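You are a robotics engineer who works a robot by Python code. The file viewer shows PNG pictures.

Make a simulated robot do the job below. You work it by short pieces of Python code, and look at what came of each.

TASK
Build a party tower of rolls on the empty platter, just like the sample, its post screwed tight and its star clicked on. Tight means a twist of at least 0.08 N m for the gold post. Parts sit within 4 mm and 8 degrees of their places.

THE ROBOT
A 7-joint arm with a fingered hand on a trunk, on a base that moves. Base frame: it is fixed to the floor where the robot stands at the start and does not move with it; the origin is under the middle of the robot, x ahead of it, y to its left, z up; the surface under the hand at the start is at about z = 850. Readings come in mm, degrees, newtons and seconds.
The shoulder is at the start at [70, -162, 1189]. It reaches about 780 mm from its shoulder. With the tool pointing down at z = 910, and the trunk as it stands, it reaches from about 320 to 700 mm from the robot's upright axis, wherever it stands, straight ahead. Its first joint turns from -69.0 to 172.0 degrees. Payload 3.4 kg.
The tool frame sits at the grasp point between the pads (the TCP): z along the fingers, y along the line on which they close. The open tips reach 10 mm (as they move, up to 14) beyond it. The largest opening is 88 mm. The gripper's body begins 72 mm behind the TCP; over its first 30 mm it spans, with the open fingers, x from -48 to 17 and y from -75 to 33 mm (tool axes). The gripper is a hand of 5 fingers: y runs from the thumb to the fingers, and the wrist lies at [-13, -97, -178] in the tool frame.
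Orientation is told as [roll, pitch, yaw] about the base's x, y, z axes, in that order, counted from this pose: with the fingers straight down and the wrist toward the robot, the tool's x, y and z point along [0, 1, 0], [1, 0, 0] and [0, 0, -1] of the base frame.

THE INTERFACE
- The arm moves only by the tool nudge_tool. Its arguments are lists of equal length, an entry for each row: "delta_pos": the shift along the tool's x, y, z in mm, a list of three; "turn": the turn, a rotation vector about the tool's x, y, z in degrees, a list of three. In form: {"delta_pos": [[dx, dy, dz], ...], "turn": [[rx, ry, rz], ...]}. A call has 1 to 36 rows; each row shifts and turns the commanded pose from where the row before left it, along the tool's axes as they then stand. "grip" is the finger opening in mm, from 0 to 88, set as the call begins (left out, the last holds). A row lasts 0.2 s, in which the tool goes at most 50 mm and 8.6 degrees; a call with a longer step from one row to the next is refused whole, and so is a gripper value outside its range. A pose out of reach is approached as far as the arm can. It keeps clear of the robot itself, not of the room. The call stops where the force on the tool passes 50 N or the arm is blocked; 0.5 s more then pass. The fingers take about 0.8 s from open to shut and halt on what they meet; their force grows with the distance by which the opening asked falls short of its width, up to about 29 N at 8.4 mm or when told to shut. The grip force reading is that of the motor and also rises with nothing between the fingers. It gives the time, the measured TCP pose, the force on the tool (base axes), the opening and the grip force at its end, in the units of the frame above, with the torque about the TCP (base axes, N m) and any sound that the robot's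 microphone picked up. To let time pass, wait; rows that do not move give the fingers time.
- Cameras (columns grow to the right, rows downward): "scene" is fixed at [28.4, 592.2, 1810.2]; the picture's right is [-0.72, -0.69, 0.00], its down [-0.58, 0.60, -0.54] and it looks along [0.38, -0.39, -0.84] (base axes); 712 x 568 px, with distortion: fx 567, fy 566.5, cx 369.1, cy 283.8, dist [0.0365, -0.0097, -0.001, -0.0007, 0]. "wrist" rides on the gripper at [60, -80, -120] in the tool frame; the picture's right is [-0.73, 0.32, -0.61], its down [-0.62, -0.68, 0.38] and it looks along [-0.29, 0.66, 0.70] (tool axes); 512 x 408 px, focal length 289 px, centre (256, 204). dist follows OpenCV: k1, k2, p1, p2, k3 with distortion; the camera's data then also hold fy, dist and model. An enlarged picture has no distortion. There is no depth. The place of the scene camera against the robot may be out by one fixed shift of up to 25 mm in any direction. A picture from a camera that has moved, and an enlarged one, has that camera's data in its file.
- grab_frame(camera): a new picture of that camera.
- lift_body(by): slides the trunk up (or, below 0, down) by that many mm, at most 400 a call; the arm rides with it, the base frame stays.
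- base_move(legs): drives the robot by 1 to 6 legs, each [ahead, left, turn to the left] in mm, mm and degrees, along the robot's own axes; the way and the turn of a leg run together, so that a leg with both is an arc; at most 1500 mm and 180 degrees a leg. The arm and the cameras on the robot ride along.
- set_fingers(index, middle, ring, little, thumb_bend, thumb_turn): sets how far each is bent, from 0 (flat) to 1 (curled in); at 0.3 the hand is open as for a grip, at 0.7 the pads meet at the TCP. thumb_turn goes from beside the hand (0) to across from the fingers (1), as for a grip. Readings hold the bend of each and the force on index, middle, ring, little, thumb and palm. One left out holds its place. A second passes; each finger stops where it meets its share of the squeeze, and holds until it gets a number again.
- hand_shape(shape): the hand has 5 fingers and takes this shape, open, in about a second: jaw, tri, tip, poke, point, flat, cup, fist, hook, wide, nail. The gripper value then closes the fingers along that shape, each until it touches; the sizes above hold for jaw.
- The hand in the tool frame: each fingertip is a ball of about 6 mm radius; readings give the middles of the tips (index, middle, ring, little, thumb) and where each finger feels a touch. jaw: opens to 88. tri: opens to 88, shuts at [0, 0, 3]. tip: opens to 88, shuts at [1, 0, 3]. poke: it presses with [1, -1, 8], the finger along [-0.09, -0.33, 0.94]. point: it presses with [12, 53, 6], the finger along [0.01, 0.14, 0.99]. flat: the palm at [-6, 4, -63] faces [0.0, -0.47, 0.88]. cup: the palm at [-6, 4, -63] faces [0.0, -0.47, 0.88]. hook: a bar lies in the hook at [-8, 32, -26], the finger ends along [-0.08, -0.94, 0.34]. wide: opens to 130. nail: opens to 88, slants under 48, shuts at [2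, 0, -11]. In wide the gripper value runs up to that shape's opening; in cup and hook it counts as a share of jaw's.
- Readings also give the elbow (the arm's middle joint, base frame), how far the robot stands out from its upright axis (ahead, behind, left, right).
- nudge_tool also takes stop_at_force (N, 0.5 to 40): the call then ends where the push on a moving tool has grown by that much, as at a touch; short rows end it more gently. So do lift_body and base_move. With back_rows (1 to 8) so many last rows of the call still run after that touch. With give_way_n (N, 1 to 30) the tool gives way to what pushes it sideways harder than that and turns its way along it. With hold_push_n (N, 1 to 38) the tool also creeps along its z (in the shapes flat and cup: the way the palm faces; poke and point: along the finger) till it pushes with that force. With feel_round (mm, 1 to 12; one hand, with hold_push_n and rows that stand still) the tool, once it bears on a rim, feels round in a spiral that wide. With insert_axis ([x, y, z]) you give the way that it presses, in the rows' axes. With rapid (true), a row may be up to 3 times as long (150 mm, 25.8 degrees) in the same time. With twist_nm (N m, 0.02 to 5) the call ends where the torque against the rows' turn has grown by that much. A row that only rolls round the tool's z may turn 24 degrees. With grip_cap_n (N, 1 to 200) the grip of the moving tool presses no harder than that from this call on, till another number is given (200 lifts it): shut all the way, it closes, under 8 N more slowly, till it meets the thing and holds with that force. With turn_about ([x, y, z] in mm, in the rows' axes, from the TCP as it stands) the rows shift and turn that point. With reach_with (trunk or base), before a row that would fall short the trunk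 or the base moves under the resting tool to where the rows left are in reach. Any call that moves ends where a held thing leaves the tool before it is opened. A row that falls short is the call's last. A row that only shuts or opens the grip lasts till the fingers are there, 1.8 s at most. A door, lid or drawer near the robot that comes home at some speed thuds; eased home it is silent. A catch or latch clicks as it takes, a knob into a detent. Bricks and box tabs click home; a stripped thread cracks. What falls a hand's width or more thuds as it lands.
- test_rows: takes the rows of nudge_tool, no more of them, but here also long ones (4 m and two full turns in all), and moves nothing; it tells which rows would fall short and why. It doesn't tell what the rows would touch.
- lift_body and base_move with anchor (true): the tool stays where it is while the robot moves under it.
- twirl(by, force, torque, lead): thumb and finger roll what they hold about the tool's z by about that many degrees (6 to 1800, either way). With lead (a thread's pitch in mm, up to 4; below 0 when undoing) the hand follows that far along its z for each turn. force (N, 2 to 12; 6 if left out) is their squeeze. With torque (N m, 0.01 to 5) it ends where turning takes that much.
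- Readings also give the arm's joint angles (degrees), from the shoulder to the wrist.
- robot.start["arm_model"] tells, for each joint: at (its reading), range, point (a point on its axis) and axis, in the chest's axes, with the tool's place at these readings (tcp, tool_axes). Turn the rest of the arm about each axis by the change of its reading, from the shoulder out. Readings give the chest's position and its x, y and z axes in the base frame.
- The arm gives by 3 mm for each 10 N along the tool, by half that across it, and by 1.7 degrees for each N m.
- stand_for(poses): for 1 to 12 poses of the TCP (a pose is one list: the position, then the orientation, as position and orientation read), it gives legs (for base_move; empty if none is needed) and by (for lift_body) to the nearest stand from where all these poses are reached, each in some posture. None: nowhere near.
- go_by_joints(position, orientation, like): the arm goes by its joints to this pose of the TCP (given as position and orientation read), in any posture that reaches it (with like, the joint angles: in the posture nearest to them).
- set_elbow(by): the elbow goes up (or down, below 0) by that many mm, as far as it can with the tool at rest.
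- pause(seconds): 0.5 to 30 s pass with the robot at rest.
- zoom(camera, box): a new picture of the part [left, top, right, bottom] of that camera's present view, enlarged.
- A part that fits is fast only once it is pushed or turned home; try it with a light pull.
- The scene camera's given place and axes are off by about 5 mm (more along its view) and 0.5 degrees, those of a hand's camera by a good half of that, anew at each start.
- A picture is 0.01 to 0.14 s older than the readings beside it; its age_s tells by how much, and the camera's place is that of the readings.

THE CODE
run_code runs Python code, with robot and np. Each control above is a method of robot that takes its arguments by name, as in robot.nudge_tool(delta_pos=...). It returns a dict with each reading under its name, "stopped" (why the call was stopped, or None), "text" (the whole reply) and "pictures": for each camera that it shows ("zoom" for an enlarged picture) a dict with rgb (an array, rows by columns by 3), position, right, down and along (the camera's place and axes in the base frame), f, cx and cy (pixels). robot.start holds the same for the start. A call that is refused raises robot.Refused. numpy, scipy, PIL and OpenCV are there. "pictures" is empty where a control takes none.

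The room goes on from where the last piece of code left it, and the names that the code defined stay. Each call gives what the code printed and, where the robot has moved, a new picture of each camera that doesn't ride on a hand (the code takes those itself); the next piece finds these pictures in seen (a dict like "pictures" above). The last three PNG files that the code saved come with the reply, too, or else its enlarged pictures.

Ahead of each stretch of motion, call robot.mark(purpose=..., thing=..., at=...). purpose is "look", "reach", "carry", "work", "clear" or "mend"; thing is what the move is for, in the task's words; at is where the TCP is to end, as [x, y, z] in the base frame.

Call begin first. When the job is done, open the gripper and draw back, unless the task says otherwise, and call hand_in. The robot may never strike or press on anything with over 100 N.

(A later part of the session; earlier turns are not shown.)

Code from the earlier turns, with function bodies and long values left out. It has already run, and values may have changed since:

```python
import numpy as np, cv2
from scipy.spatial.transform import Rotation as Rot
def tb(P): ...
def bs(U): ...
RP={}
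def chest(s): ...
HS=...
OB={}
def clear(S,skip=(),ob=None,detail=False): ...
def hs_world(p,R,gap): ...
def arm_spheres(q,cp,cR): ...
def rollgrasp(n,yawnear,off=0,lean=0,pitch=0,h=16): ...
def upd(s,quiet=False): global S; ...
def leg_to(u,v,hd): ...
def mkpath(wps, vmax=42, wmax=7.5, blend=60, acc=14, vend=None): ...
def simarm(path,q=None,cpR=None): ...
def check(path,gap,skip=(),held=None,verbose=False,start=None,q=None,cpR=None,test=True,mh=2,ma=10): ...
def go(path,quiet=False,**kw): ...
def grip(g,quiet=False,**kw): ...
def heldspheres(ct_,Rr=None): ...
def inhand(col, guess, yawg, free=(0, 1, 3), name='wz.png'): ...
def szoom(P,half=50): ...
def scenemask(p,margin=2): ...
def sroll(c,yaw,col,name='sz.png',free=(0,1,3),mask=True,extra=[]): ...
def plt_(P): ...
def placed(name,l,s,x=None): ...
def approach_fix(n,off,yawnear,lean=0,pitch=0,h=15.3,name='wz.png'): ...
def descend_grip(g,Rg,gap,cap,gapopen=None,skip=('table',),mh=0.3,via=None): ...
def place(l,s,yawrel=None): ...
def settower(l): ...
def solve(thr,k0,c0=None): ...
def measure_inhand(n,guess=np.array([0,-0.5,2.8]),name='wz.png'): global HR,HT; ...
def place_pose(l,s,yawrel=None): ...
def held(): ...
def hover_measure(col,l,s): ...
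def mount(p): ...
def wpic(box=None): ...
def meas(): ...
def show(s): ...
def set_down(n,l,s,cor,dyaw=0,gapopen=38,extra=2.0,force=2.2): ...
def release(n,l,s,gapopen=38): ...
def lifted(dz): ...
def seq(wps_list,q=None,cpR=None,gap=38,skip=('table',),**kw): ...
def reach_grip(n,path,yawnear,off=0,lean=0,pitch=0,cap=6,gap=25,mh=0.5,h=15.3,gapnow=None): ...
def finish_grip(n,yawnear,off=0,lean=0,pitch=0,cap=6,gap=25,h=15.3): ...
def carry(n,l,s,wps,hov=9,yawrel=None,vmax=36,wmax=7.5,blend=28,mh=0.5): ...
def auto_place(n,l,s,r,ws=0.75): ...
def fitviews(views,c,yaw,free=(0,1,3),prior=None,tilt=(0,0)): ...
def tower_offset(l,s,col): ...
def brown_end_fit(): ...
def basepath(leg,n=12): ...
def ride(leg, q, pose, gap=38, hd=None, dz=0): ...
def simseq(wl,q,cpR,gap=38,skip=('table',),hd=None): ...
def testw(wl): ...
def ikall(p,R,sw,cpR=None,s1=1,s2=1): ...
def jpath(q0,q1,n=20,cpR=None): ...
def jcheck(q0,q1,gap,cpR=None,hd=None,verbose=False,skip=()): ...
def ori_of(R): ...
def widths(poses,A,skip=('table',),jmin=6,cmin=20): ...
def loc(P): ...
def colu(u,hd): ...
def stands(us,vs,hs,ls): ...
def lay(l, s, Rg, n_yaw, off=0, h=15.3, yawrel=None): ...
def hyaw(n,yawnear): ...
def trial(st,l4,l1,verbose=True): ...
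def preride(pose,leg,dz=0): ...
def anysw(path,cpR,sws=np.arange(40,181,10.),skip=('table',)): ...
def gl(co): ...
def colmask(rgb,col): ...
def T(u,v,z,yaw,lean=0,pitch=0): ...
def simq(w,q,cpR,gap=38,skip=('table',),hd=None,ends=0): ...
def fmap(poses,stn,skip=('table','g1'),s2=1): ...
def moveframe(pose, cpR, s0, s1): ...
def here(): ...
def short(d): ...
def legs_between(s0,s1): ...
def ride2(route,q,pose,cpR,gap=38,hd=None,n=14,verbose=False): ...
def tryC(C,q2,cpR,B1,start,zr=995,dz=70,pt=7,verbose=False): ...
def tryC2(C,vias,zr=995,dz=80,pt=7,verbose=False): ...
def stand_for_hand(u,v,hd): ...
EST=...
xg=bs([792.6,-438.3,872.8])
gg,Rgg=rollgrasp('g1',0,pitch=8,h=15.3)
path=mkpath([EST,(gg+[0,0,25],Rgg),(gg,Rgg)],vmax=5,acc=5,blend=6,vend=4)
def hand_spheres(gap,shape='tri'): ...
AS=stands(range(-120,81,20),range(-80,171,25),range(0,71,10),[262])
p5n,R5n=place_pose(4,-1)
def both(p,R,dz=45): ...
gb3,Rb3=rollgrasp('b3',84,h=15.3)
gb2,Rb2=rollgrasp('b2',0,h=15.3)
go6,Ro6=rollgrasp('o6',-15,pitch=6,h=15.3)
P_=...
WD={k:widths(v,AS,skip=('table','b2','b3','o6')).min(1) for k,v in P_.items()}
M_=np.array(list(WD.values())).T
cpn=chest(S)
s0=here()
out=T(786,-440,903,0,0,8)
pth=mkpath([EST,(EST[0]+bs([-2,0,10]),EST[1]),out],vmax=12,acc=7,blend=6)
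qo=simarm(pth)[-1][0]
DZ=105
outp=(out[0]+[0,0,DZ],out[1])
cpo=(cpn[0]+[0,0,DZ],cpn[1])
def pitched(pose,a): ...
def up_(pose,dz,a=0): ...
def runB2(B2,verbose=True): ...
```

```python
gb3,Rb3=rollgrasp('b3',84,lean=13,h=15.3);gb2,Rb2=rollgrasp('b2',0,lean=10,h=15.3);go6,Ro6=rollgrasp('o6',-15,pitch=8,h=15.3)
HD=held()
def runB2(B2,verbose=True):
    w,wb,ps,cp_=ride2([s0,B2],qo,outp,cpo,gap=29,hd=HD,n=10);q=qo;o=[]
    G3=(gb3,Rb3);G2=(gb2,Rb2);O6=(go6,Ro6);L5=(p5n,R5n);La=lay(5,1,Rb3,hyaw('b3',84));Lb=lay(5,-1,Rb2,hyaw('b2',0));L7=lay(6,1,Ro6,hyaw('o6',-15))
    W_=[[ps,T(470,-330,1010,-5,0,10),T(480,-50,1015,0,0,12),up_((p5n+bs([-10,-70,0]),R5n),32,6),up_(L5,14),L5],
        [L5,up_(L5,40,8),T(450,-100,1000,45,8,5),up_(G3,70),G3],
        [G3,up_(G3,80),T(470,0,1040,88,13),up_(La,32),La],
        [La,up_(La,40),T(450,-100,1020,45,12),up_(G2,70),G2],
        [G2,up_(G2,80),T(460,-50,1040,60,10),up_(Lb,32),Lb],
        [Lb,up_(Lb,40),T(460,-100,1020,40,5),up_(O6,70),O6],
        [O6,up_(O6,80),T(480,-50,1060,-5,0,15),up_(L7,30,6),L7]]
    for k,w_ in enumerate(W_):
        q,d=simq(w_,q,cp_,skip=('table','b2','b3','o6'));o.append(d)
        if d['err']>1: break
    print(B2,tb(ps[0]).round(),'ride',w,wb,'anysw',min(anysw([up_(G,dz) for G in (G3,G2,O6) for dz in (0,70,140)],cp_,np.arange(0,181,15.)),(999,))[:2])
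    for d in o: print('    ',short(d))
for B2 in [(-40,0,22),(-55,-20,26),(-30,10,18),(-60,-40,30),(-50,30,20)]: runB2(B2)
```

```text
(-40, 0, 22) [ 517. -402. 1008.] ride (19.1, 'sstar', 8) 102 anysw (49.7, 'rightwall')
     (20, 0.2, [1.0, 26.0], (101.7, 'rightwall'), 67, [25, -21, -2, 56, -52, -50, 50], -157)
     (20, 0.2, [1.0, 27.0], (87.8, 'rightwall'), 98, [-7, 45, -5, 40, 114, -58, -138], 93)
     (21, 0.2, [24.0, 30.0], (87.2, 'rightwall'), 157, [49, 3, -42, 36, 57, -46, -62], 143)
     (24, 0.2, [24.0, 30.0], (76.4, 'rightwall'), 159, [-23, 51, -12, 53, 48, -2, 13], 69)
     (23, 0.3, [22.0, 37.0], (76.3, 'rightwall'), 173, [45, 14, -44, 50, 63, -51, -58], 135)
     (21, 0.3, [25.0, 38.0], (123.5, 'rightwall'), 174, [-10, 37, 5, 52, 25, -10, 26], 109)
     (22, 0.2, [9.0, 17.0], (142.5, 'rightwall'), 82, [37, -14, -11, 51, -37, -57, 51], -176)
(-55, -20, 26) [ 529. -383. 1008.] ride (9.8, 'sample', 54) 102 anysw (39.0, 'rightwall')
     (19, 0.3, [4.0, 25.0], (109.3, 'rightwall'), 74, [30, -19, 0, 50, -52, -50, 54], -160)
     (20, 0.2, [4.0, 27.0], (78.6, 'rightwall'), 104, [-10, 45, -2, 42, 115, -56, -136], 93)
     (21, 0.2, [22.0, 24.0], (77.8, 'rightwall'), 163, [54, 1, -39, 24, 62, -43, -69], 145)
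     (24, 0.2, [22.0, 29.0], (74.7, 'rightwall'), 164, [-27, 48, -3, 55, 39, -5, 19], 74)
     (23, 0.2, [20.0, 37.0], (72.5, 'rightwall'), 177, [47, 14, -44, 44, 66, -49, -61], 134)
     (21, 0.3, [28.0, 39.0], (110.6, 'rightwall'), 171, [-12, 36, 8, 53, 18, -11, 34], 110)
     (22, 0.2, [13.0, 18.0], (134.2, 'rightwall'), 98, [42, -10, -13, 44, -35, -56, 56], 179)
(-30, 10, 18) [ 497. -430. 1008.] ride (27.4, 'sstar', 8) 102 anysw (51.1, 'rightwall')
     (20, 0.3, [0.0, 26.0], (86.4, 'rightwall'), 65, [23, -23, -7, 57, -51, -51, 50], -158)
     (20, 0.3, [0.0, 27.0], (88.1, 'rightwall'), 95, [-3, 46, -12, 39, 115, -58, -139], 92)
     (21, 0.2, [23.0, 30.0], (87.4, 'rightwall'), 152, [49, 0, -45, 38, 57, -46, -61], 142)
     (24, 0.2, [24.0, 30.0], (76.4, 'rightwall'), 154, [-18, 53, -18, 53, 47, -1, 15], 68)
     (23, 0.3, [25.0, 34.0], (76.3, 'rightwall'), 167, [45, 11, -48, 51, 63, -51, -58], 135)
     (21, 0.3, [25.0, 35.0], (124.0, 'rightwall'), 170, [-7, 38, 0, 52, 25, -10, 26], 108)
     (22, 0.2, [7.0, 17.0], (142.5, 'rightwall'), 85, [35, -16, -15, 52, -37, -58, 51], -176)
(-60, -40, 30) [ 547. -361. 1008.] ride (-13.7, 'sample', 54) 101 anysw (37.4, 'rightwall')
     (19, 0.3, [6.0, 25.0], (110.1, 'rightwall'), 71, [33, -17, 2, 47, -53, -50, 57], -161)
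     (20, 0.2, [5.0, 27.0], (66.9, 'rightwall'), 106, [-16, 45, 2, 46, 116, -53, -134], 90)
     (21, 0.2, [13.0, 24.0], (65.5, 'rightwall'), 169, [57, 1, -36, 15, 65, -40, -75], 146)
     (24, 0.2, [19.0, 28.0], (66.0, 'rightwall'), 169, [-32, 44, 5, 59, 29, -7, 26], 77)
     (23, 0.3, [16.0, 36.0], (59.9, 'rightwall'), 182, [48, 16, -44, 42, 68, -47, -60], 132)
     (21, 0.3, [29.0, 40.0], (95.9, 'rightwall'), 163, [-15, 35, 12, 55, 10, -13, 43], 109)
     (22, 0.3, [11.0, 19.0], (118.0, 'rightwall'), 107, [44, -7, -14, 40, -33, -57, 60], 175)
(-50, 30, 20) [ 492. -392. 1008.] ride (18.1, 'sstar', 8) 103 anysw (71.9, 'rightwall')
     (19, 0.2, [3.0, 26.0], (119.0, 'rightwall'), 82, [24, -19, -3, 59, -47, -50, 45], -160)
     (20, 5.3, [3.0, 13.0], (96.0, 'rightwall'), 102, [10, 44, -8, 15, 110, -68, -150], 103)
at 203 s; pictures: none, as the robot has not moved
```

```python
B2=(-38,-2,21)
pth=mkpath([EST,(EST[0]+bs([-3,0,10]),EST[1]),T(785,-441,903,0,0,8)],vmax=12,acc=7,blend=6)
if check(pth[1:],29,skip=('table',),held=held(),mh=0.5,test=False):
    robot.mark(purpose='carry',thing='green roll',at=p5n.round(1).tolist())
    go(pth)
    if not S['stopped'] and S['finger forces'][4]>3:
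        upd(robot.lift_body(by=min(105,S['trunk travel left (down, up)'][1]-2)));EST=meas()
        mid=stand_for_hand(630,-445,23.5);print(mid)
        w,wb,ps,cC=ride2([here(),mid,B2],np.array(S['joint angles']),EST,chest(S),gap=29,hd=held(),n=7,verbose=True);print(w,wb)
        if w[0]>20 and S['finger forces'][4]>3:
            upd(robot.base_move(legs=[leg_to(*mid),legs_between(mid,B2)]));EST=meas();print(here())
```

```text
3 rows; hand (6.5, 'farwall', 12, 0) arm (39.2, 'rightwall', 0, 2) held [(36.2, 'farwall', 16, 0), (39.0, 'farwall', 16, 1)] ikerr 0.2 margins [50. 51.] q end [-16.  49.  18.  68.  55. -30.  -3.] sw 111
t 204.1 stop  | pos [858.0, -271.2, 902.9] tb [ 783.6 -442.3  902.9] ori [-0.3, -8.1, 12.1] | F [-0.1, 0.1, -1.6] gap 28.3 ff [2.7, 2.0, 4.8] False | q [-16, 49, 19, 69, 54, -30, -2] sw 111 cz 1348.4
    touch [[6.9, 15.1, 3.1], [-7.2, 16.3, 2.5], None, None, [-0.2, -15.8, 2.9]]
   err [-1.1 -1.5  0.3] [-0.28, -0.19, 0.21]
t 206.0 stop  | pos [858.4, -270.4, 1004.2] tb [ 784.2 -441.6 1004.2] ori [-0.3, -8.0, 12.1] | F [0.4, 0.1, -0.2] gap 28.3 ff [2.8, 2.0, 4.9] False | q [-16, 48, 19, 69, 55, -30, -3] sw 112 cz 1452.3
    touch [[7.4, 15.6, 3.3], [-8.6, 15.8, 2.6], None, None, [-0.1, -16.1, 3.1]]
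(np.float64(64.93044824021956), np.float64(-55.163277529874904), 23.5)
[174. -89.  27.] [ 762.1 -443.4 1004.6] [(30.1, 'rightwall', 0), (33.3, 'farwall', 12), (33.4, 'sample', 8)]
[156. -84.  26.] [ 740.1 -444.2 1004.6] [(30.5, 'rightwall', 0), (33.6, 'sstar', 8), (34.4, 'sample', 8)]
[138. -78.  26.] [ 718.1 -444.8 1004.6] [(29.8, 'sstar', 8), (31.2, 'rightwall', 0), (36.5, 'sample', 8)]
[119. -73.  25.] [ 696.  -445.2 1004.6] [(32.0, 'rightwall', 0), (33.2, 'sstar', 8), (38.6, 'sample', 8)]
[101. -67.  25.] [ 674.  -445.4 1004.6] [(33.1, 'rightwall', 0), (40.8, 'sample', 8), (41.8, 'sstar', 8)]
[ 83. -61.  24.] [ 652.  -445.3 1004.6] [(34.4, 'rightwall', 0), (43.1, 'sample', 8), (55.4, 'sstar', 8)]
[ 65. -55.  24.] [ 630.  -445.  1004.6] [(36.0, 'rightwall', 0), (48.2, 'sample', 54), (71.8, 'sstar', 8)]
[ 50. -48.  23.] [ 612.7 -441.2 1004.6] [(40.5, 'rightwall', 0), (48.1, 'sample', 54), (81.9, 'sred', 55)]
[ 35. -40.  23.] [ 595.5 -437.3 1004.6] [(45.2, 'rightwall', 0), (48.1, 'sample', 54), (81.9, 'sred', 55)]
[ 21. -33.  22.] [ 578.2 -433.3 1004.6] [(48.1, 'sample', 54), (50.0, 'rightwall', 0), (81.9, 'sred', 55)]
[  6. -25.  22.] [ 561.  -429.1 1004.6] [(47.9, 'sample', 54), (54.9, 'rightwall', 0), (81.9, 'sred', 53)]
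[ -9. -18.  22.] [ 543.8 -424.9 1004.6] [(47.6, 'sample', 54), (59.8, 'rightwall', 0), (82.7, 'sred', 53)]
[-23. -10.  21.] [ 526.7 -420.6 1004.6] [(47.8, 'sample', 54), (64.9, 'rightwall', 0), (86.7, 'sred', 53)]
[-38.  -2.  21.] [ 509.5 -416.1 1004.6] [(52.4, 'sample', 54), (70.2, 'rightwall', 0), (93.5, 'sred', 53)]
(29.8, 'sstar', 8) 96
t 208.8 stop  | pos [585.4, -300.2, 1004.6] tb [ 510.9 -414.5 1004.6] ori [-0.3, -8.0, 5.6] | F [-0.2, 0.0, -0.4] gap 29.3 ff [2.8, 2.0, 4.7] False | q [-16, 48, 19, 69, 54, -30, -3] sw 112 cz 1450.7
    touch [[6.7, 15.3, 3.2], [-8.1, 16.1, 1.8], None, None, [0.2, -16.1, 2.7]]
(np.float64(-34.532017860355154), np.float64(2.4738113291260384), 21.0)
at 209 s; pictures: scene
```

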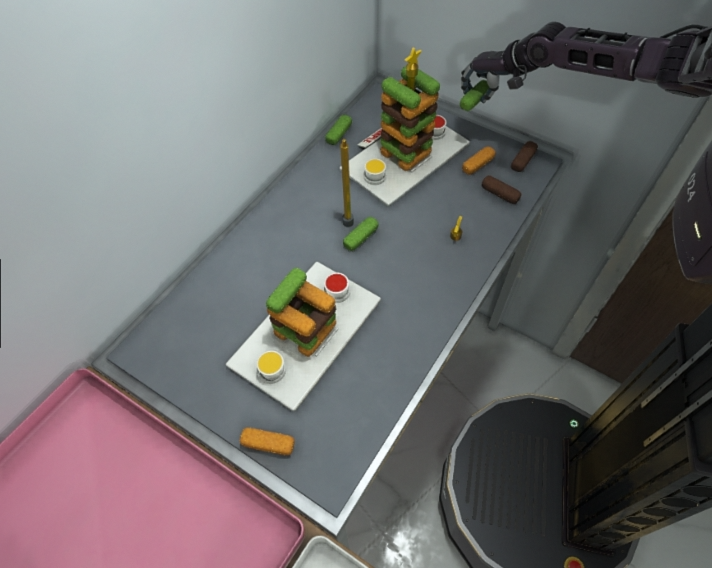

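```python
r=carry('g1',4,-1,lambda pp,Rp:[T(468,-330,1008,-4,0,10),T(478,-50,1012,0,0,13),up_((pp+bs([-6,-70,0]),Rp),26,5),up_((pp,Rp),22,2)],blend=35,vmax=40);print(r)
```

```text
22 rows; hand (11.2, 'T4+1', 15, 21) arm (89.8, 'rightwall', 0, 0) held [(1.3, 'T3+1', 16, 21), (9.3, 'T3+1', 16, 20)] ikerr 0.2 margins [ 0. 27.] q end [ 25. -22.  -3.  56. -52. -50.  50.] sw -157
t 213.4 stop  | pos [454.6, 310.6, 998.0] tb [508.9 210.2 998. ] ori [0.1, -8.0, 10.9] | F [-0.3, -0.1, -0.7] gap 28.7 ff [2.9, 1.8, 4.8] False | q [33, -4, -42, 58, -23, -66, 70] sw 158 cz 1449.9
    touch [[7.3, 14.4, 1.8], [-7.9, 16.1, 1.8], None, None, [-0.3, -16.8, 3.4]]
   err [0.6 2.8 0.2] [0.12, -0.08, -0.04]
vs slot: kin [0.7, 1.6, -0.0] wrist [0.5, 1.7, 0.4] 0.42 123 tilt -2.6 scene [3.2, 2.0, 0.2] 0.14 131 height 9.1
(array([ 0.7,  1.6, -0. ]), array([0.5, 1.7, 0.4]), array([3.2, 2. , 0.2]))
at 213 s; pictures: scene, wz.png, sz.png
```

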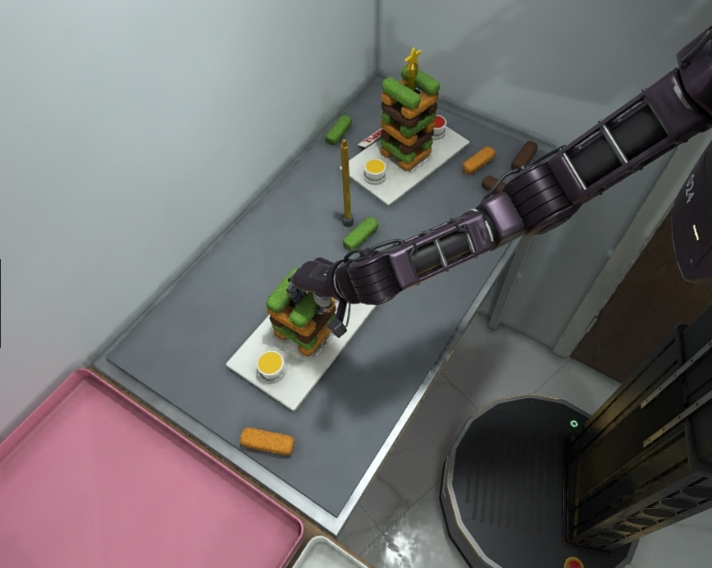

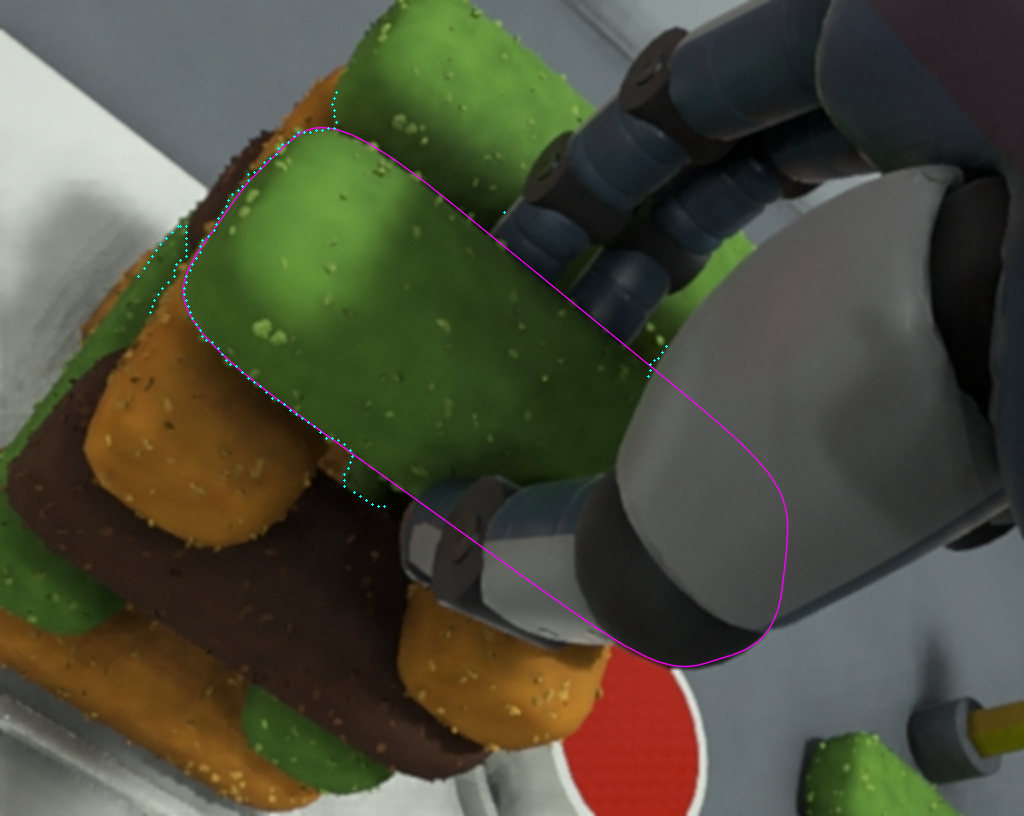

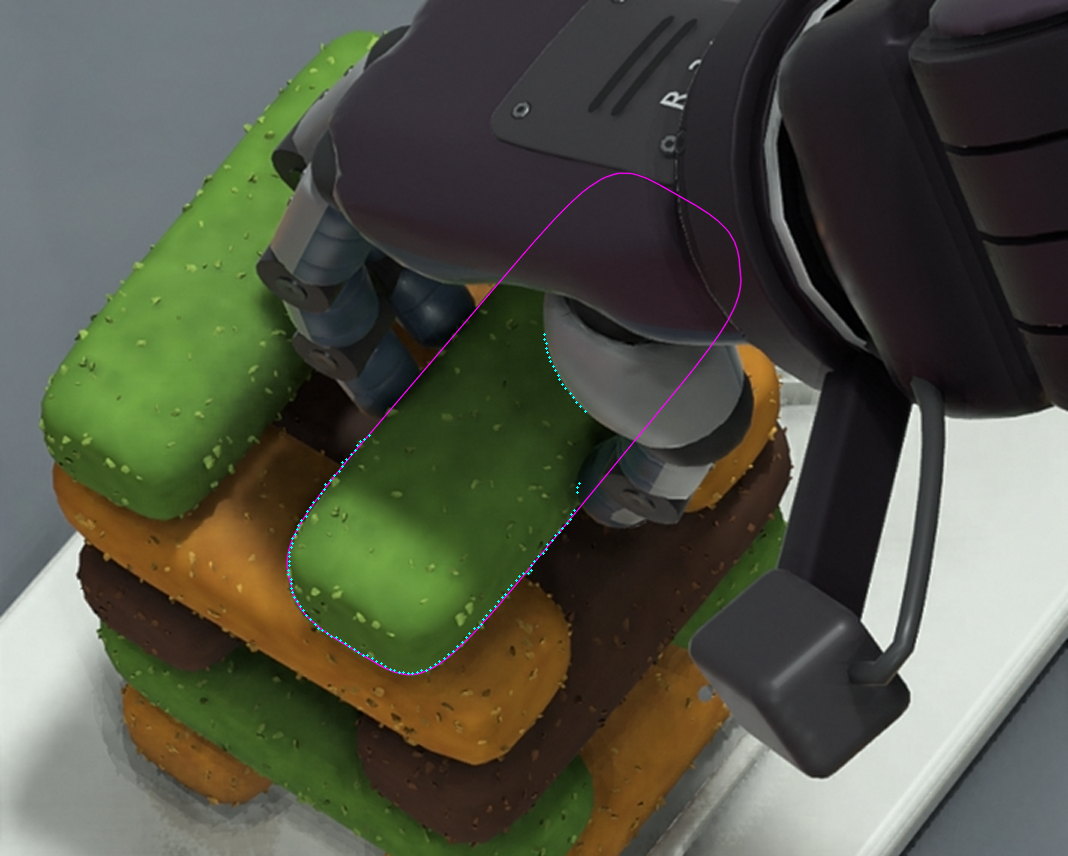

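```python
print(auto_place('g1',4,-1,r,ws=0.85))
```

```text
down: stopped height -0.3 [0.2, 0.3, 0.9] [3.0, 1.9, 0.0, 0.0, 4.8, 0.0]
released: vs slot [-0.8  0.3] 0.4 e 0.16 135 gap 37.4 [0.1, 0.0, 0.0, 0.0, 0.0, 0.1]
True
at 216 s; pictures: scene, sz.png
```

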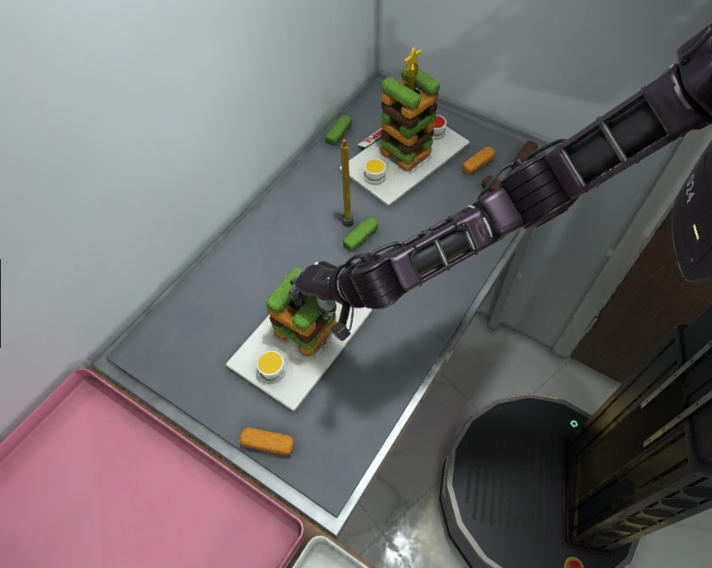

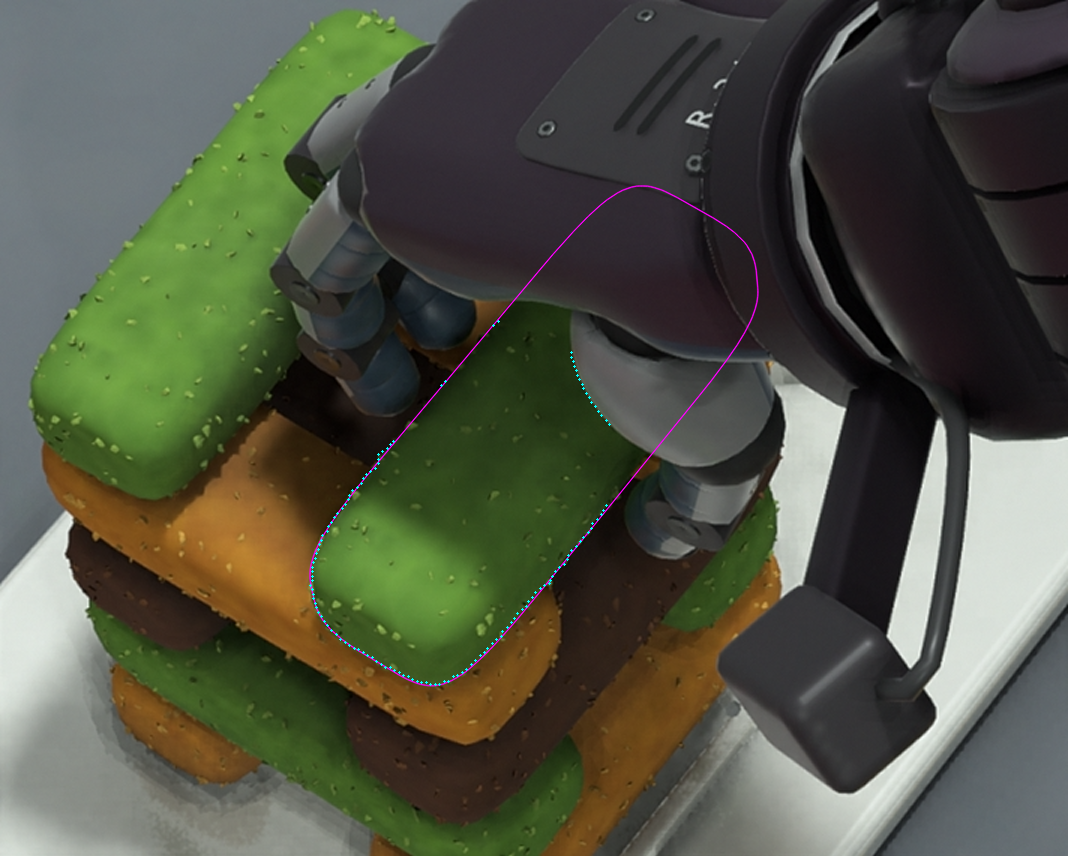

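```python
G3=(gb3,Rb3);La=lay(5,1,Rb3,hyaw('b3',84))
wp=[up_(EST,40,6),T(450,-100,1000,45,8,5),up_(G3,75),up_(G3,28)]
path=mkpath([EST]+wp,blend=30,vmax=40)
check(path+mkpath([path[-1],G3],vmax=14),40,skip=('table',),verbose=True)
testw(wp+[G3,up_(G3,80),T(470,0,1040,88,13),up_(La,32),La]);print(anysw(path,chest(S),np.arange(0,181,15.)))
```

```text
0 [506.2 208.1 998.6] [ 34.  -1. -49.  61. -20. -68.  75.] sw 150 e 0.0 (4.8, 'T4-1', 14) (173.3, 'T4-1', 0) 
1 [ 505.3  203.6 1017.6] [ 33.   1. -50.  68. -22. -71.  74.] sw 149 e 0.1 (14.2, 'T4-1', 25) (185.4, 'T4-1', 0) 
2 [ 500.4  176.6 1025. ] [ 29.   8. -50.  78. -20. -72.  70.] sw 146 e 0.0 (22.0, 'T4-1', 25) (196.3, 'T4-1', 0) 
3 [ 493.6  139.2 1021.7] [ 26.  16. -50.  87. -15. -70.  65.] sw 141 e 0.0 (24.7, 'T4-1', 9) (211.2, 'T4-1', 0) 
4 [ 486.8  101.8 1018.3] [ 23.  24. -50.  94. -10. -67.  61.] sw 135 e 0.0 (47.4, 'T4-1', 9) (233.3, 'T4-1', 0) 
5 [ 480.    64.4 1014.9] [ 21.  32. -50. 100.  -5. -62.  57.] sw 127 e 0.0 (78.7, 'T4-1', 9) (237.1, 'star', 1) 
6 [ 473.2   27.1 1011.5] [ 19.  40. -51. 103.  -1. -56.  55.] sw 118 e 0.3 (108.3, 'red', 9) (215.6, 'rightwall', 4) 
7 [ 466.3  -10.3 1008.1] [ 17.  48. -52. 105.   4. -49.  52.] sw 107 e 0.3 (114.1, 'post', 24) (179.4, 'rightwall', 4) 
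8 [ 459.5  -47.7 1004.7] [ 15.  56. -53. 106.   8. -40.  49.] sw 96 e 0.3 (102.7, 'star', 25) (149.0, 'rightwall', 4) 
9 [ 452.5  -85.  1001.1] [ 14.  63. -55. 105.  11. -31.  45.] sw 85 e 0.0 (80.0, 'star', 25) (125.4, 'rightwall', 4) 
10 [ 442.7 -121.2  995.1] [ 13.  68. -58. 103.  13. -21.  42.] sw 74 e 0.0 (67.6, 'star', 25) (108.1, 'rightwall', 4) 
11 [ 430.8 -156.6  987.1] [ 12.  73. -61. 100.  12. -10.  38.] sw 64 e 0.0 (58.5, 'star', 25) (96.3, 'rightwall', 4) 
12 [ 418.9 -191.9  979.1] [ 12.  76. -65.  95.  11.   0.  35.] sw 55 e 0.0 (52.2, 'star', 9) (89.0, 'rightwall', 4) 
13 [ 406.9 -227.3  971.1] [ 11.  78. -68.  89.   8.  10.  33.] sw 48 e 0.0 (47.7, 'star', 9) (84.8, 'rightwall', 4) 
14 [ 394.9 -262.6  963.1] [ 10.  78. -70.  83.   5.  20.  30.] sw 42 e 0.0 (61.7, 'star', 9) (82.7, 'rightwall', 4) 
15 [ 383.2 -297.3  954.5] [  8.  78. -71.  74.   3.  30.  26.] sw 37 e 0.0 (60.5, 'b3', 25) (83.0, 'rightwall', 4) 
16 [ 376.9 -315.7  934.2] [  8.  74. -71.  65.   1.  37.  23.] sw 36 e 0.0 (41.8, 'b3', 9) (83.5, 'rightwall', 0) 
17 [ 376.4 -317.5  912.9] [  9.  69. -72.  58.  -0.  40.  23.] sw 37 e 0.2 (21.8, 'b3', 9) (84.4, 'rightwall', 0) 
18 [ 376.4 -317.5  903.6] [  9.  67. -72.  54.  -1.  41.  22.] sw 37 e 0.0 (14.2, 'b3', 9) (85.5, 'rightwall', 0) 
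19 [ 376.4 -317.5  894.6] [  9.  64. -72.  50.  -1.  42.  22.] sw 37 e 0.0 (8.2, 'b3', 9) (86.8, 'rightwall', 0) 
20 [ 376.4 -317.5  883.4] [ 10.  61. -72.  45.  -1.  45.  22.] sw 38 e 0.0 (4.3, 'b3', 9) (88.7, 'rightwall', 0) 
21 [ 376.4 -317.5  875.6] [ 10.  59. -72.  41.  -2.  46.  21.] sw 38 e 0.0 (4.2, 'b3', 25) (90.3, 'rightwall', 0) 
22 rows; hand (4.2, 'b3', 25, 21) arm (82.7, 'rightwall', 4, 14) held  ikerr 0.3 margins [ 9. 22.] q end [ 10.  59. -72.  41.  -2.  46.  21.] sw 38
every row is in reach
(76.9, 'rightwall', 4, 14, np.float64(60.0))
at 216 s; pictures: scene
```

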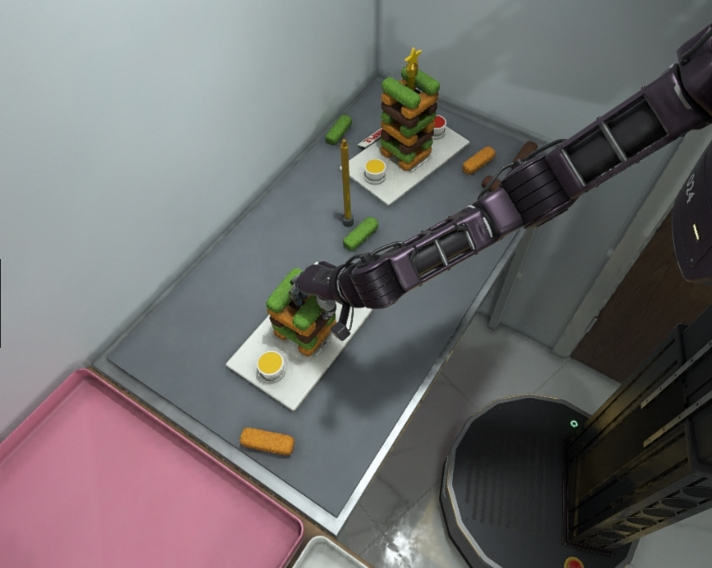

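```python
print(reach_grip('b3',path,84,lean=13,gapnow=40))
```

```text
22 rows; hand (4.2, 'b3', 25, 21) arm (82.7, 'rightwall', 4, 14) held  ikerr 0.3 margins [ 9. 22.] q end [ 10.  59. -72.  41.  -2.  46.  21.] sw 38
t 220.6 stop  | pos [433.2, -232.9, 903.5] tb [ 375.9 -317.2  903.5] ori [-12.9, 0.1, 95.9] | F [-0.6, -0.5, -1.0] gap 39.3 ff [0.0, 0.0, 0.0] False | q [7, 67, -69, 56, -3, 40, 24] sw 38 cz 1451.6
   err [-0.6 -0.6  0. ] [-0.1, 0.14, -0.21]
wrist sees b3 off by (tool) [ 2.   0.3 -0.4] yaw -0.3 e 0.14 184
4 rows; hand (3.8, 'b3', 14, 2) arm (85.6, 'rightwall', 0, 0) held  ikerr 0.2 margins [36. 40.] q end [  9.  59. -69.  42.  -4.  45.  22.] sw 40
t 223.1 stop  | pos [430.6, -233.8, 875.5] tb [ 373.1 -317.6  875.5] ori [-12.9, 0.3, 95.8] | F [-0.6, 0.5, 0.0] gap 29.2 ff [2.6, 2.0, 4.6] False | q [8, 60, -69, 44, -4, 44, 22] sw 40 cz 1451.5
    mean force [-0.03, 0.13, -0.03]
    touch [[6.6, 15.8, 3.0], [-7.1, 16.3, 3.1], None, None, [0.8, -14.9, 2.1]]
in hand [ 0.  -0.5  2.1] yaw -1.2 e 0.19 115
True
at 223 s; pictures: scene, wz.png
```

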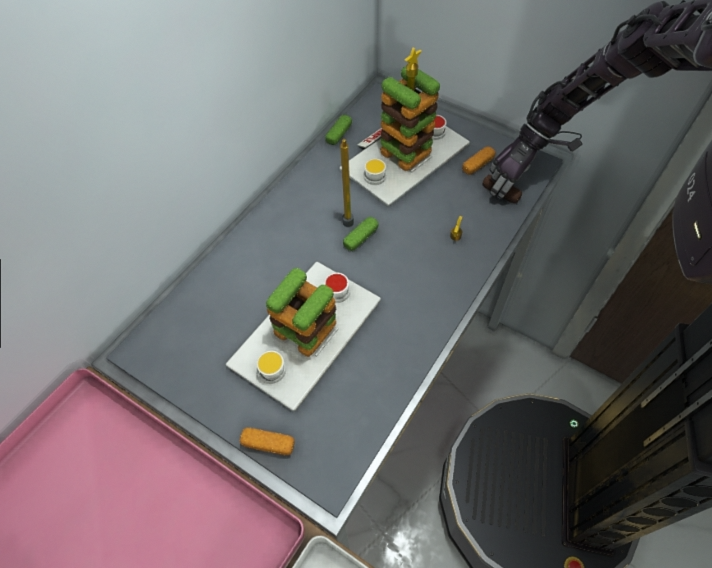

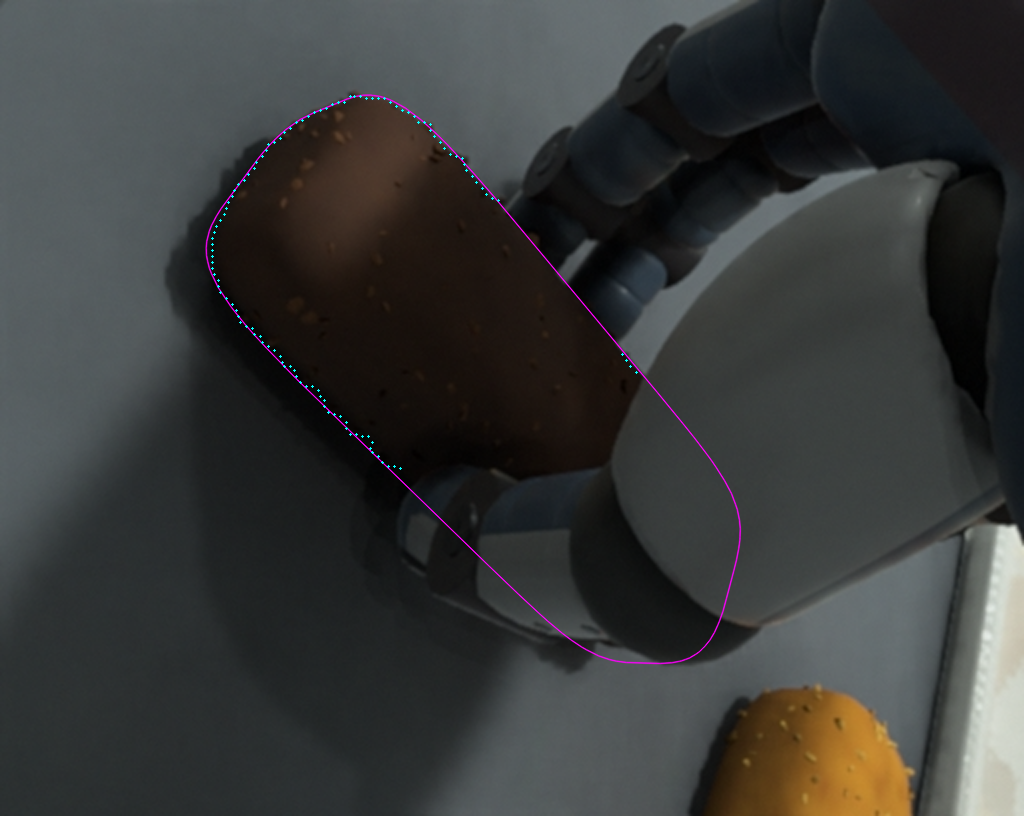

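```python
r=carry('b3',5,-1,lambda pp,Rp:[lifted(75),T(470,-20,1035,60,10,0),up_((pp,Rp),32)],blend=35,vmax=40);print(r)
```

```text
22 rows; hand (9.5, 'T4-1', 9, 21) arm (79.0, 'rightwall', 4, 4) held [(1.3, 'T4+1', 0, 21), (9.3, 'T4+1', 0, 20)] ikerr 0.3 margins [ 2. 34.] q end [  80.   11. -143.   54.   12.   12.   74.] sw 40
t 228.2 stop  | pos [486.0, 286.8, 1024.6] tb [ 534.7  180.4 1024.6] ori [-13.1, -0.1, 101.7] | F [-0.1, -0.8, -0.4] gap 28.2 ff [2.4, 1.9, 4.3] False | q [82, 11, -145, 57, 19, 11, 68] sw 39 cz 1454.9
    touch [[7.8, 14.4, 3.4], [-6.7, 16.0, 3.2], None, None, [0.2, -15.2, 1.8]]
   err [-1.6  1.2  2.2] [0.38, -0.07, -0.03]
vs slot: kin [-0.8, 0.9, -0.0] wrist [-0.7, 0.6, 1.8] 0.16 107 tilt -1.0 scene [1.6, 0.9, 2.5] 0.17 142 height 10.3
(array([-0.8,  0.9, -0. ]), array([-0.7,  0.6,  1.8]), array([1.6, 0.9, 2.5]))
at 228 s; pictures: scene, wz.png, sz.png
```

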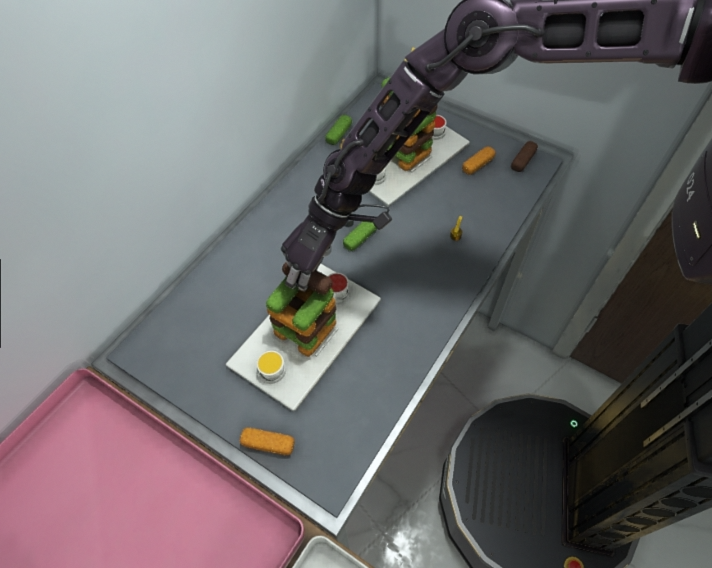

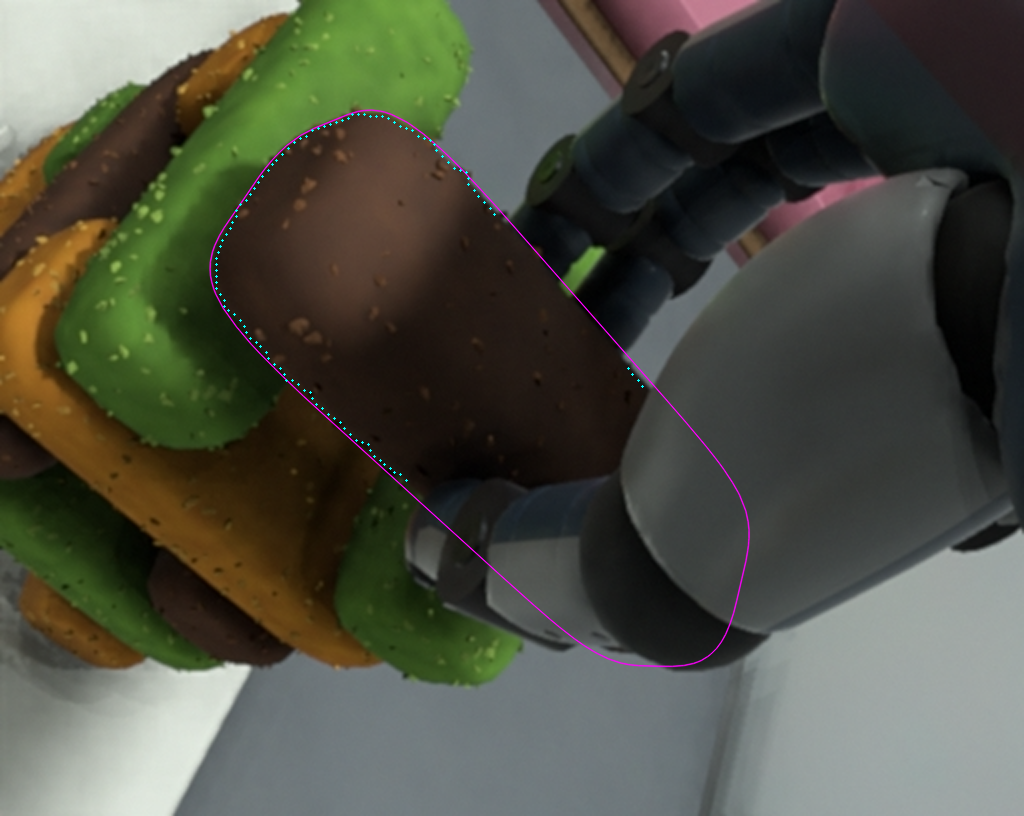

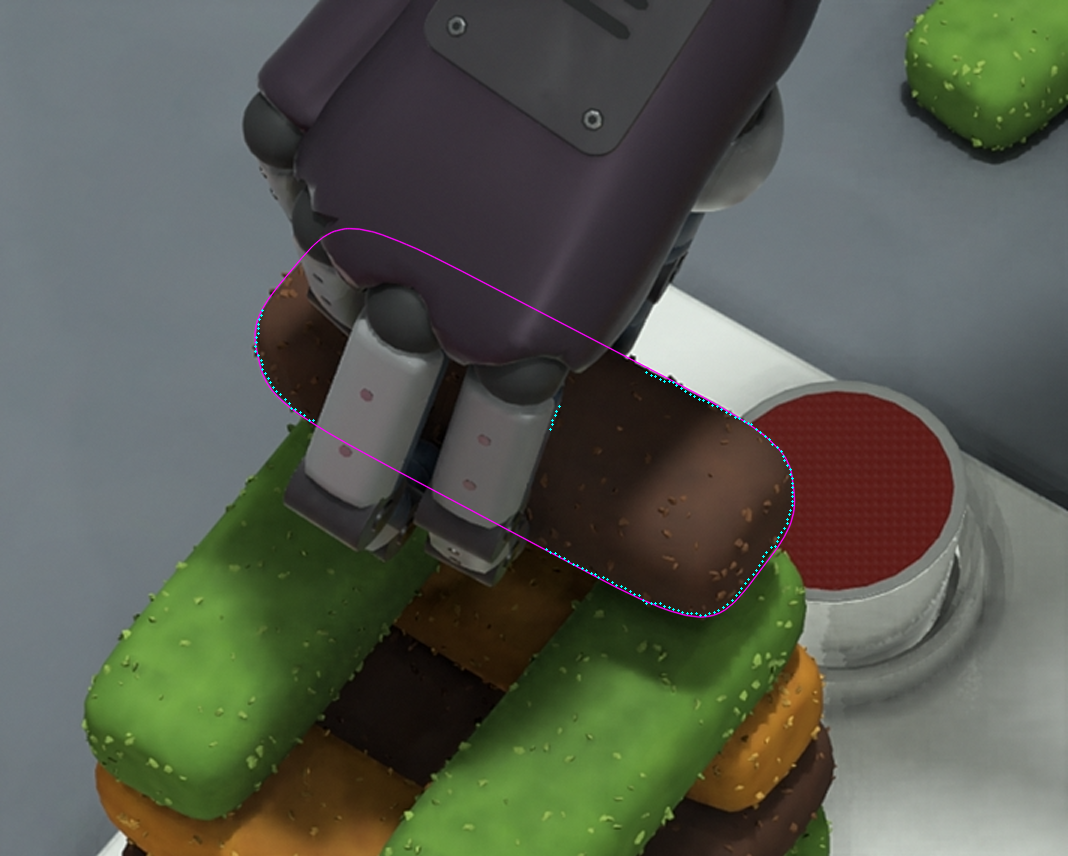

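```python
def auto_place(n,l,s,r,ws=0.7):
    k_,w_,s_=r;d=ws*s_+(1-ws)*w_
    if np.abs(s_[:2]-w_[:2]).max()>3.8 or np.abs(d[:2]).max()>4: print('cameras disagree');return False
    h=set_down(n,l,s,-d[:2],-(0.5*s_[2]+0.3*w_[2]) if abs(s_[2])<4 and abs(w_[2])<4 else 0)
    if S['stopped'] and abs(h)<3.2: release(n,l,s);return True
    return False
print(auto_place('b3',5,-1,r));show(S)
```

```text
down: stopped height -0.4 [0.1, 0.1, 0.7] [2.7, 2.3, 0.1, 0.0, 4.8, 0.0]
released: vs slot [-0.4  0.4] 0.3 e 0.18 142 gap 38.1 [0.0, 0.0, 0.0, 0.1, 0.0, 0.0]
True
t 231.4 stop  | pos [485.8, 284.0, 1012.6] tb [ 533.9  177.7 1012.6] ori [-13.0, 0.1, 100.1] | F [-0.3, 0.0, -0.6] gap 38.1 ff [0.0, 0.0, 0.0] False | q [80, 11, -144, 56, 19, 10, 68] sw 39 cz 1454.9
    mean force [0.12, 0.02, -0.22]
at 231 s; pictures: scene, sz.png
```

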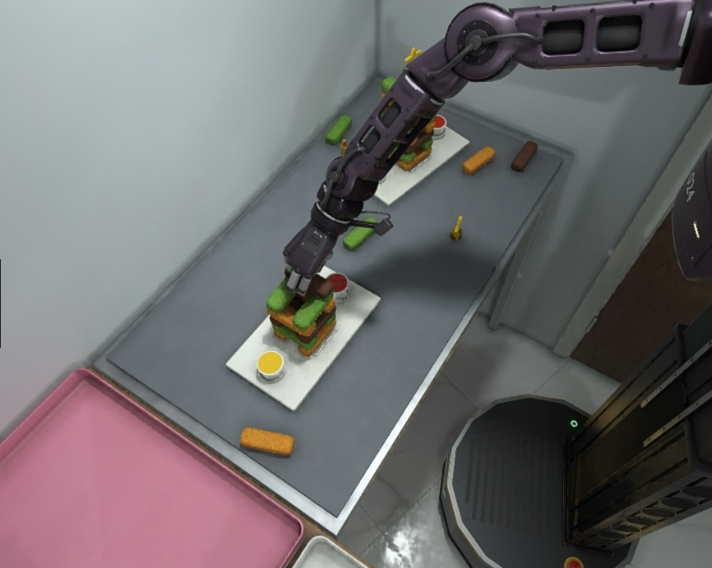

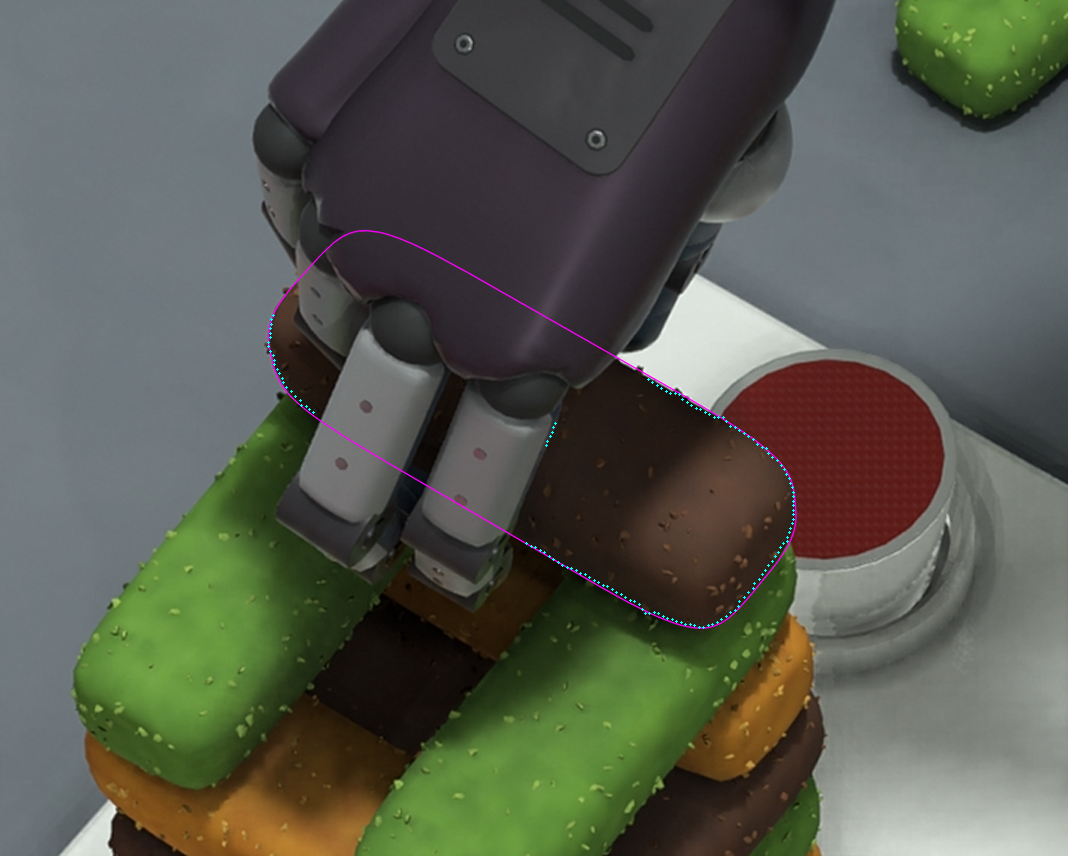

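```python
G2=(gb2,Rb2);Lb=lay(5,1,Rb2,hyaw('b2',0))
wp=[up_(EST,42),T(470,-60,1025,60,12,0),up_(G2,75),up_(G2,28)]
path=mkpath([EST]+wp,blend=30,vmax=42)
check(path+mkpath([path[-1],G2],vmax=14),40,skip=('table',),verbose=True)
testw(wp+[G2,up_(G2,80),T(470,-30,1050,60,10),up_(Lb,42),Lb]);print(anysw(path,chest(S),np.arange(0,181,15.)))
qg=simarm(path+mkpath([path[-1],G2],vmax=14))[-1][0]
print(simq([G2,up_(G2,80),T(470,-30,1050,60,10),up_(Lb,42),Lb],qg,chest(S),skip=('table','b2'))[1])
```

```text
0 [ 532.9  177.9 1022.8] [  82.   12. -145.   59.   19.    9.   69.] sw 39 e 0.2 (4.2, 'T5-1', 25) (173.7, 'post', 0) 
1 [ 531.9  174.  1042.2] [  86.   13. -145.   64.   20.    7.   69.] sw 39 e 0.0 (13.0, 'T5-1', 9) (184.2, 'post', 0) 
2 [ 525.4  149.5 1050.8] [  89.   19. -143.   73.   19.    1.   68.] sw 42 e 0.0 (16.7, 'T5-1', 9) (185.3, 'post', 0) 
3 [ 515.3  111.3 1046.1] [  88.   27. -140.   82.   17.   -6.   66.] sw 47 e 0.0 (27.1, 'T5-1', 9) (180.2, 'post', 0) 
4 [ 505.2   73.2 1041.4] [  86.   35. -137.   89.   14.  -12.   66.] sw 51 e 0.3 (55.8, 'T5-1', 11) (182.2, 'post', 0) 
5 [ 495.1   35.  1036.7] [  84.   42. -134.   94.   11.  -16.   66.] sw 53 e 0.2 (85.2, 'T5-1', 12) (190.6, 'post', 0) 
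6 [ 485.1   -3.1 1032. ] [  81.   49. -132.   99.    8.  -20.   67.] sw 55 e 0.2 (102.8, 'post', 24) (204.9, 'post', 0) 
7 [ 475.   -41.3 1027.2] [  78.   56. -130.  102.    4.  -22.   68.] sw 55 e 0.2 (97.0, 'post', 24) (189.3, 'rightwall', 4) 
8 [ 465.2  -79.3 1021.2] [  74.   62. -127.  104.    0.  -24.   71.] sw 55 e 0.3 (106.4, 'post', 24) (161.1, 'rightwall', 4) 
9 [ 455.7 -117.2 1013.8] [  69.   68. -123.  105.   -5.  -25.   76.] sw 54 e 0.0 (91.2, 'star', 25) (138.0, 'rightwall', 4) 
10 [ 446.2 -155.  1006.4] [  63.   72. -120.  105.  -10.  -26.   82.] sw 51 e 0.0 (80.0, 'star', 25) (119.7, 'rightwall', 4) 
11 [ 436.8 -192.9  999. ] [  58.   76. -117.  104.  -16.  -27.   90.] sw 47 e 0.3 (77.1, 'star', 9) (105.6, 'rightwall', 4) 
12 [ 427.3 -230.8  991.5] [  52.   79. -114.  102.  -23.  -27.  100.] sw 42 e 0.3 (75.3, 'star', 9) (95.5, 'rightwall', 4) 
13 [ 417.8 -268.7  984.1] [  48.   81. -113.  100.  -29.  -28.  110.] sw 37 e 0.0 (92.4, 'star', 9) (88.5, 'rightwall', 4) 
14 [ 408.4 -306.6  976.7] [  43.   82. -112.   96.  -35.  -28.  121.] sw 31 e 0.0 (90.1, 'o6', 14) (83.9, 'rightwall', 4) 
15 [ 398.9 -344.4  969.3] [  40.   82. -112.   92.  -40.  -29.  132.] sw 25 e 0.0 (80.3, 'o6', 14) (81.3, 'rightwall', 4) 
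16 [ 389.4 -382.3  961.9] [  36.   82. -112.   87.  -44.  -29.  144.] sw 20 e 0.0 (69.7, 'b2', 25) (80.3, 'rightwall', 4) 
17 [ 380.1 -419.5  953.8] [  33.   81. -113.   81.  -48.  -29.  155.] sw 14 e 0.2 (61.3, 'b2', 25) (81.0, 'rightwall', 4) 
18 [ 375.5 -438.1  933.9] [  29.   77. -113.   73.  -52.  -30.  165.] sw 9 e 0.0 (41.3, 'b2', 9) (75.5, 'rightwall', 0) 
19 [ 375.1 -439.8  912.9] [  26.   72. -113.   66.  -54.  -30.  170.] sw 6 e 0.1 (22.0, 'b2', 9) (76.6, 'rightwall', 0) 
20 [ 375.1 -439.8  903.6] [  21.   71. -106.   63.  -56.  -29.  170.] sw 8 e 0.0 (14.5, 'b2', 9) (76.9, 'rightwall', 0) 
21 [ 375.1 -439.8  894.6] [  16.   69. -100.   60.  -59.  -27.  171.] sw 10 e 0.0 (8.4, 'b2', 9) (77.3, 'rightwall', 0) 
22 [ 375.1 -439.8  883.4] [ 10.  67. -91.  56. -63. -24. 172.] sw 14 e 0.0 (4.3, 'b2', 9) (78.0, 'rightwall', 0) 
23 [ 375.1 -439.8  875.6] [  5.  65. -81.  53. -67. -22. 172.] sw 20 e 0.3 (4.2, 'b2', 14) (78.5, 'rightwall', 0) 
24 rows; hand (4.2, 'T5-1', 25, 0) arm (75.5, 'rightwall', 0, 18) held  ikerr 0.3 margins [ 0. 34.] q end [  5.  65. -81.  53. -67. -22. 172.] sw 20
every row is in reach
(62.9, 'rightwall', 4, 16, np.float64(45.0))
{'n': 24, 'err': np.float64(0.2), 'M': [4.0, 29.0], 'arm': (72.7, 'rightwall'), 'hand': (10.4, 'T5-1'), 'body': 174, 'q': [63, 5, -93, 31, 111, -32, -64], 'sw': 91}
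at 231 s; pictures: scene
```

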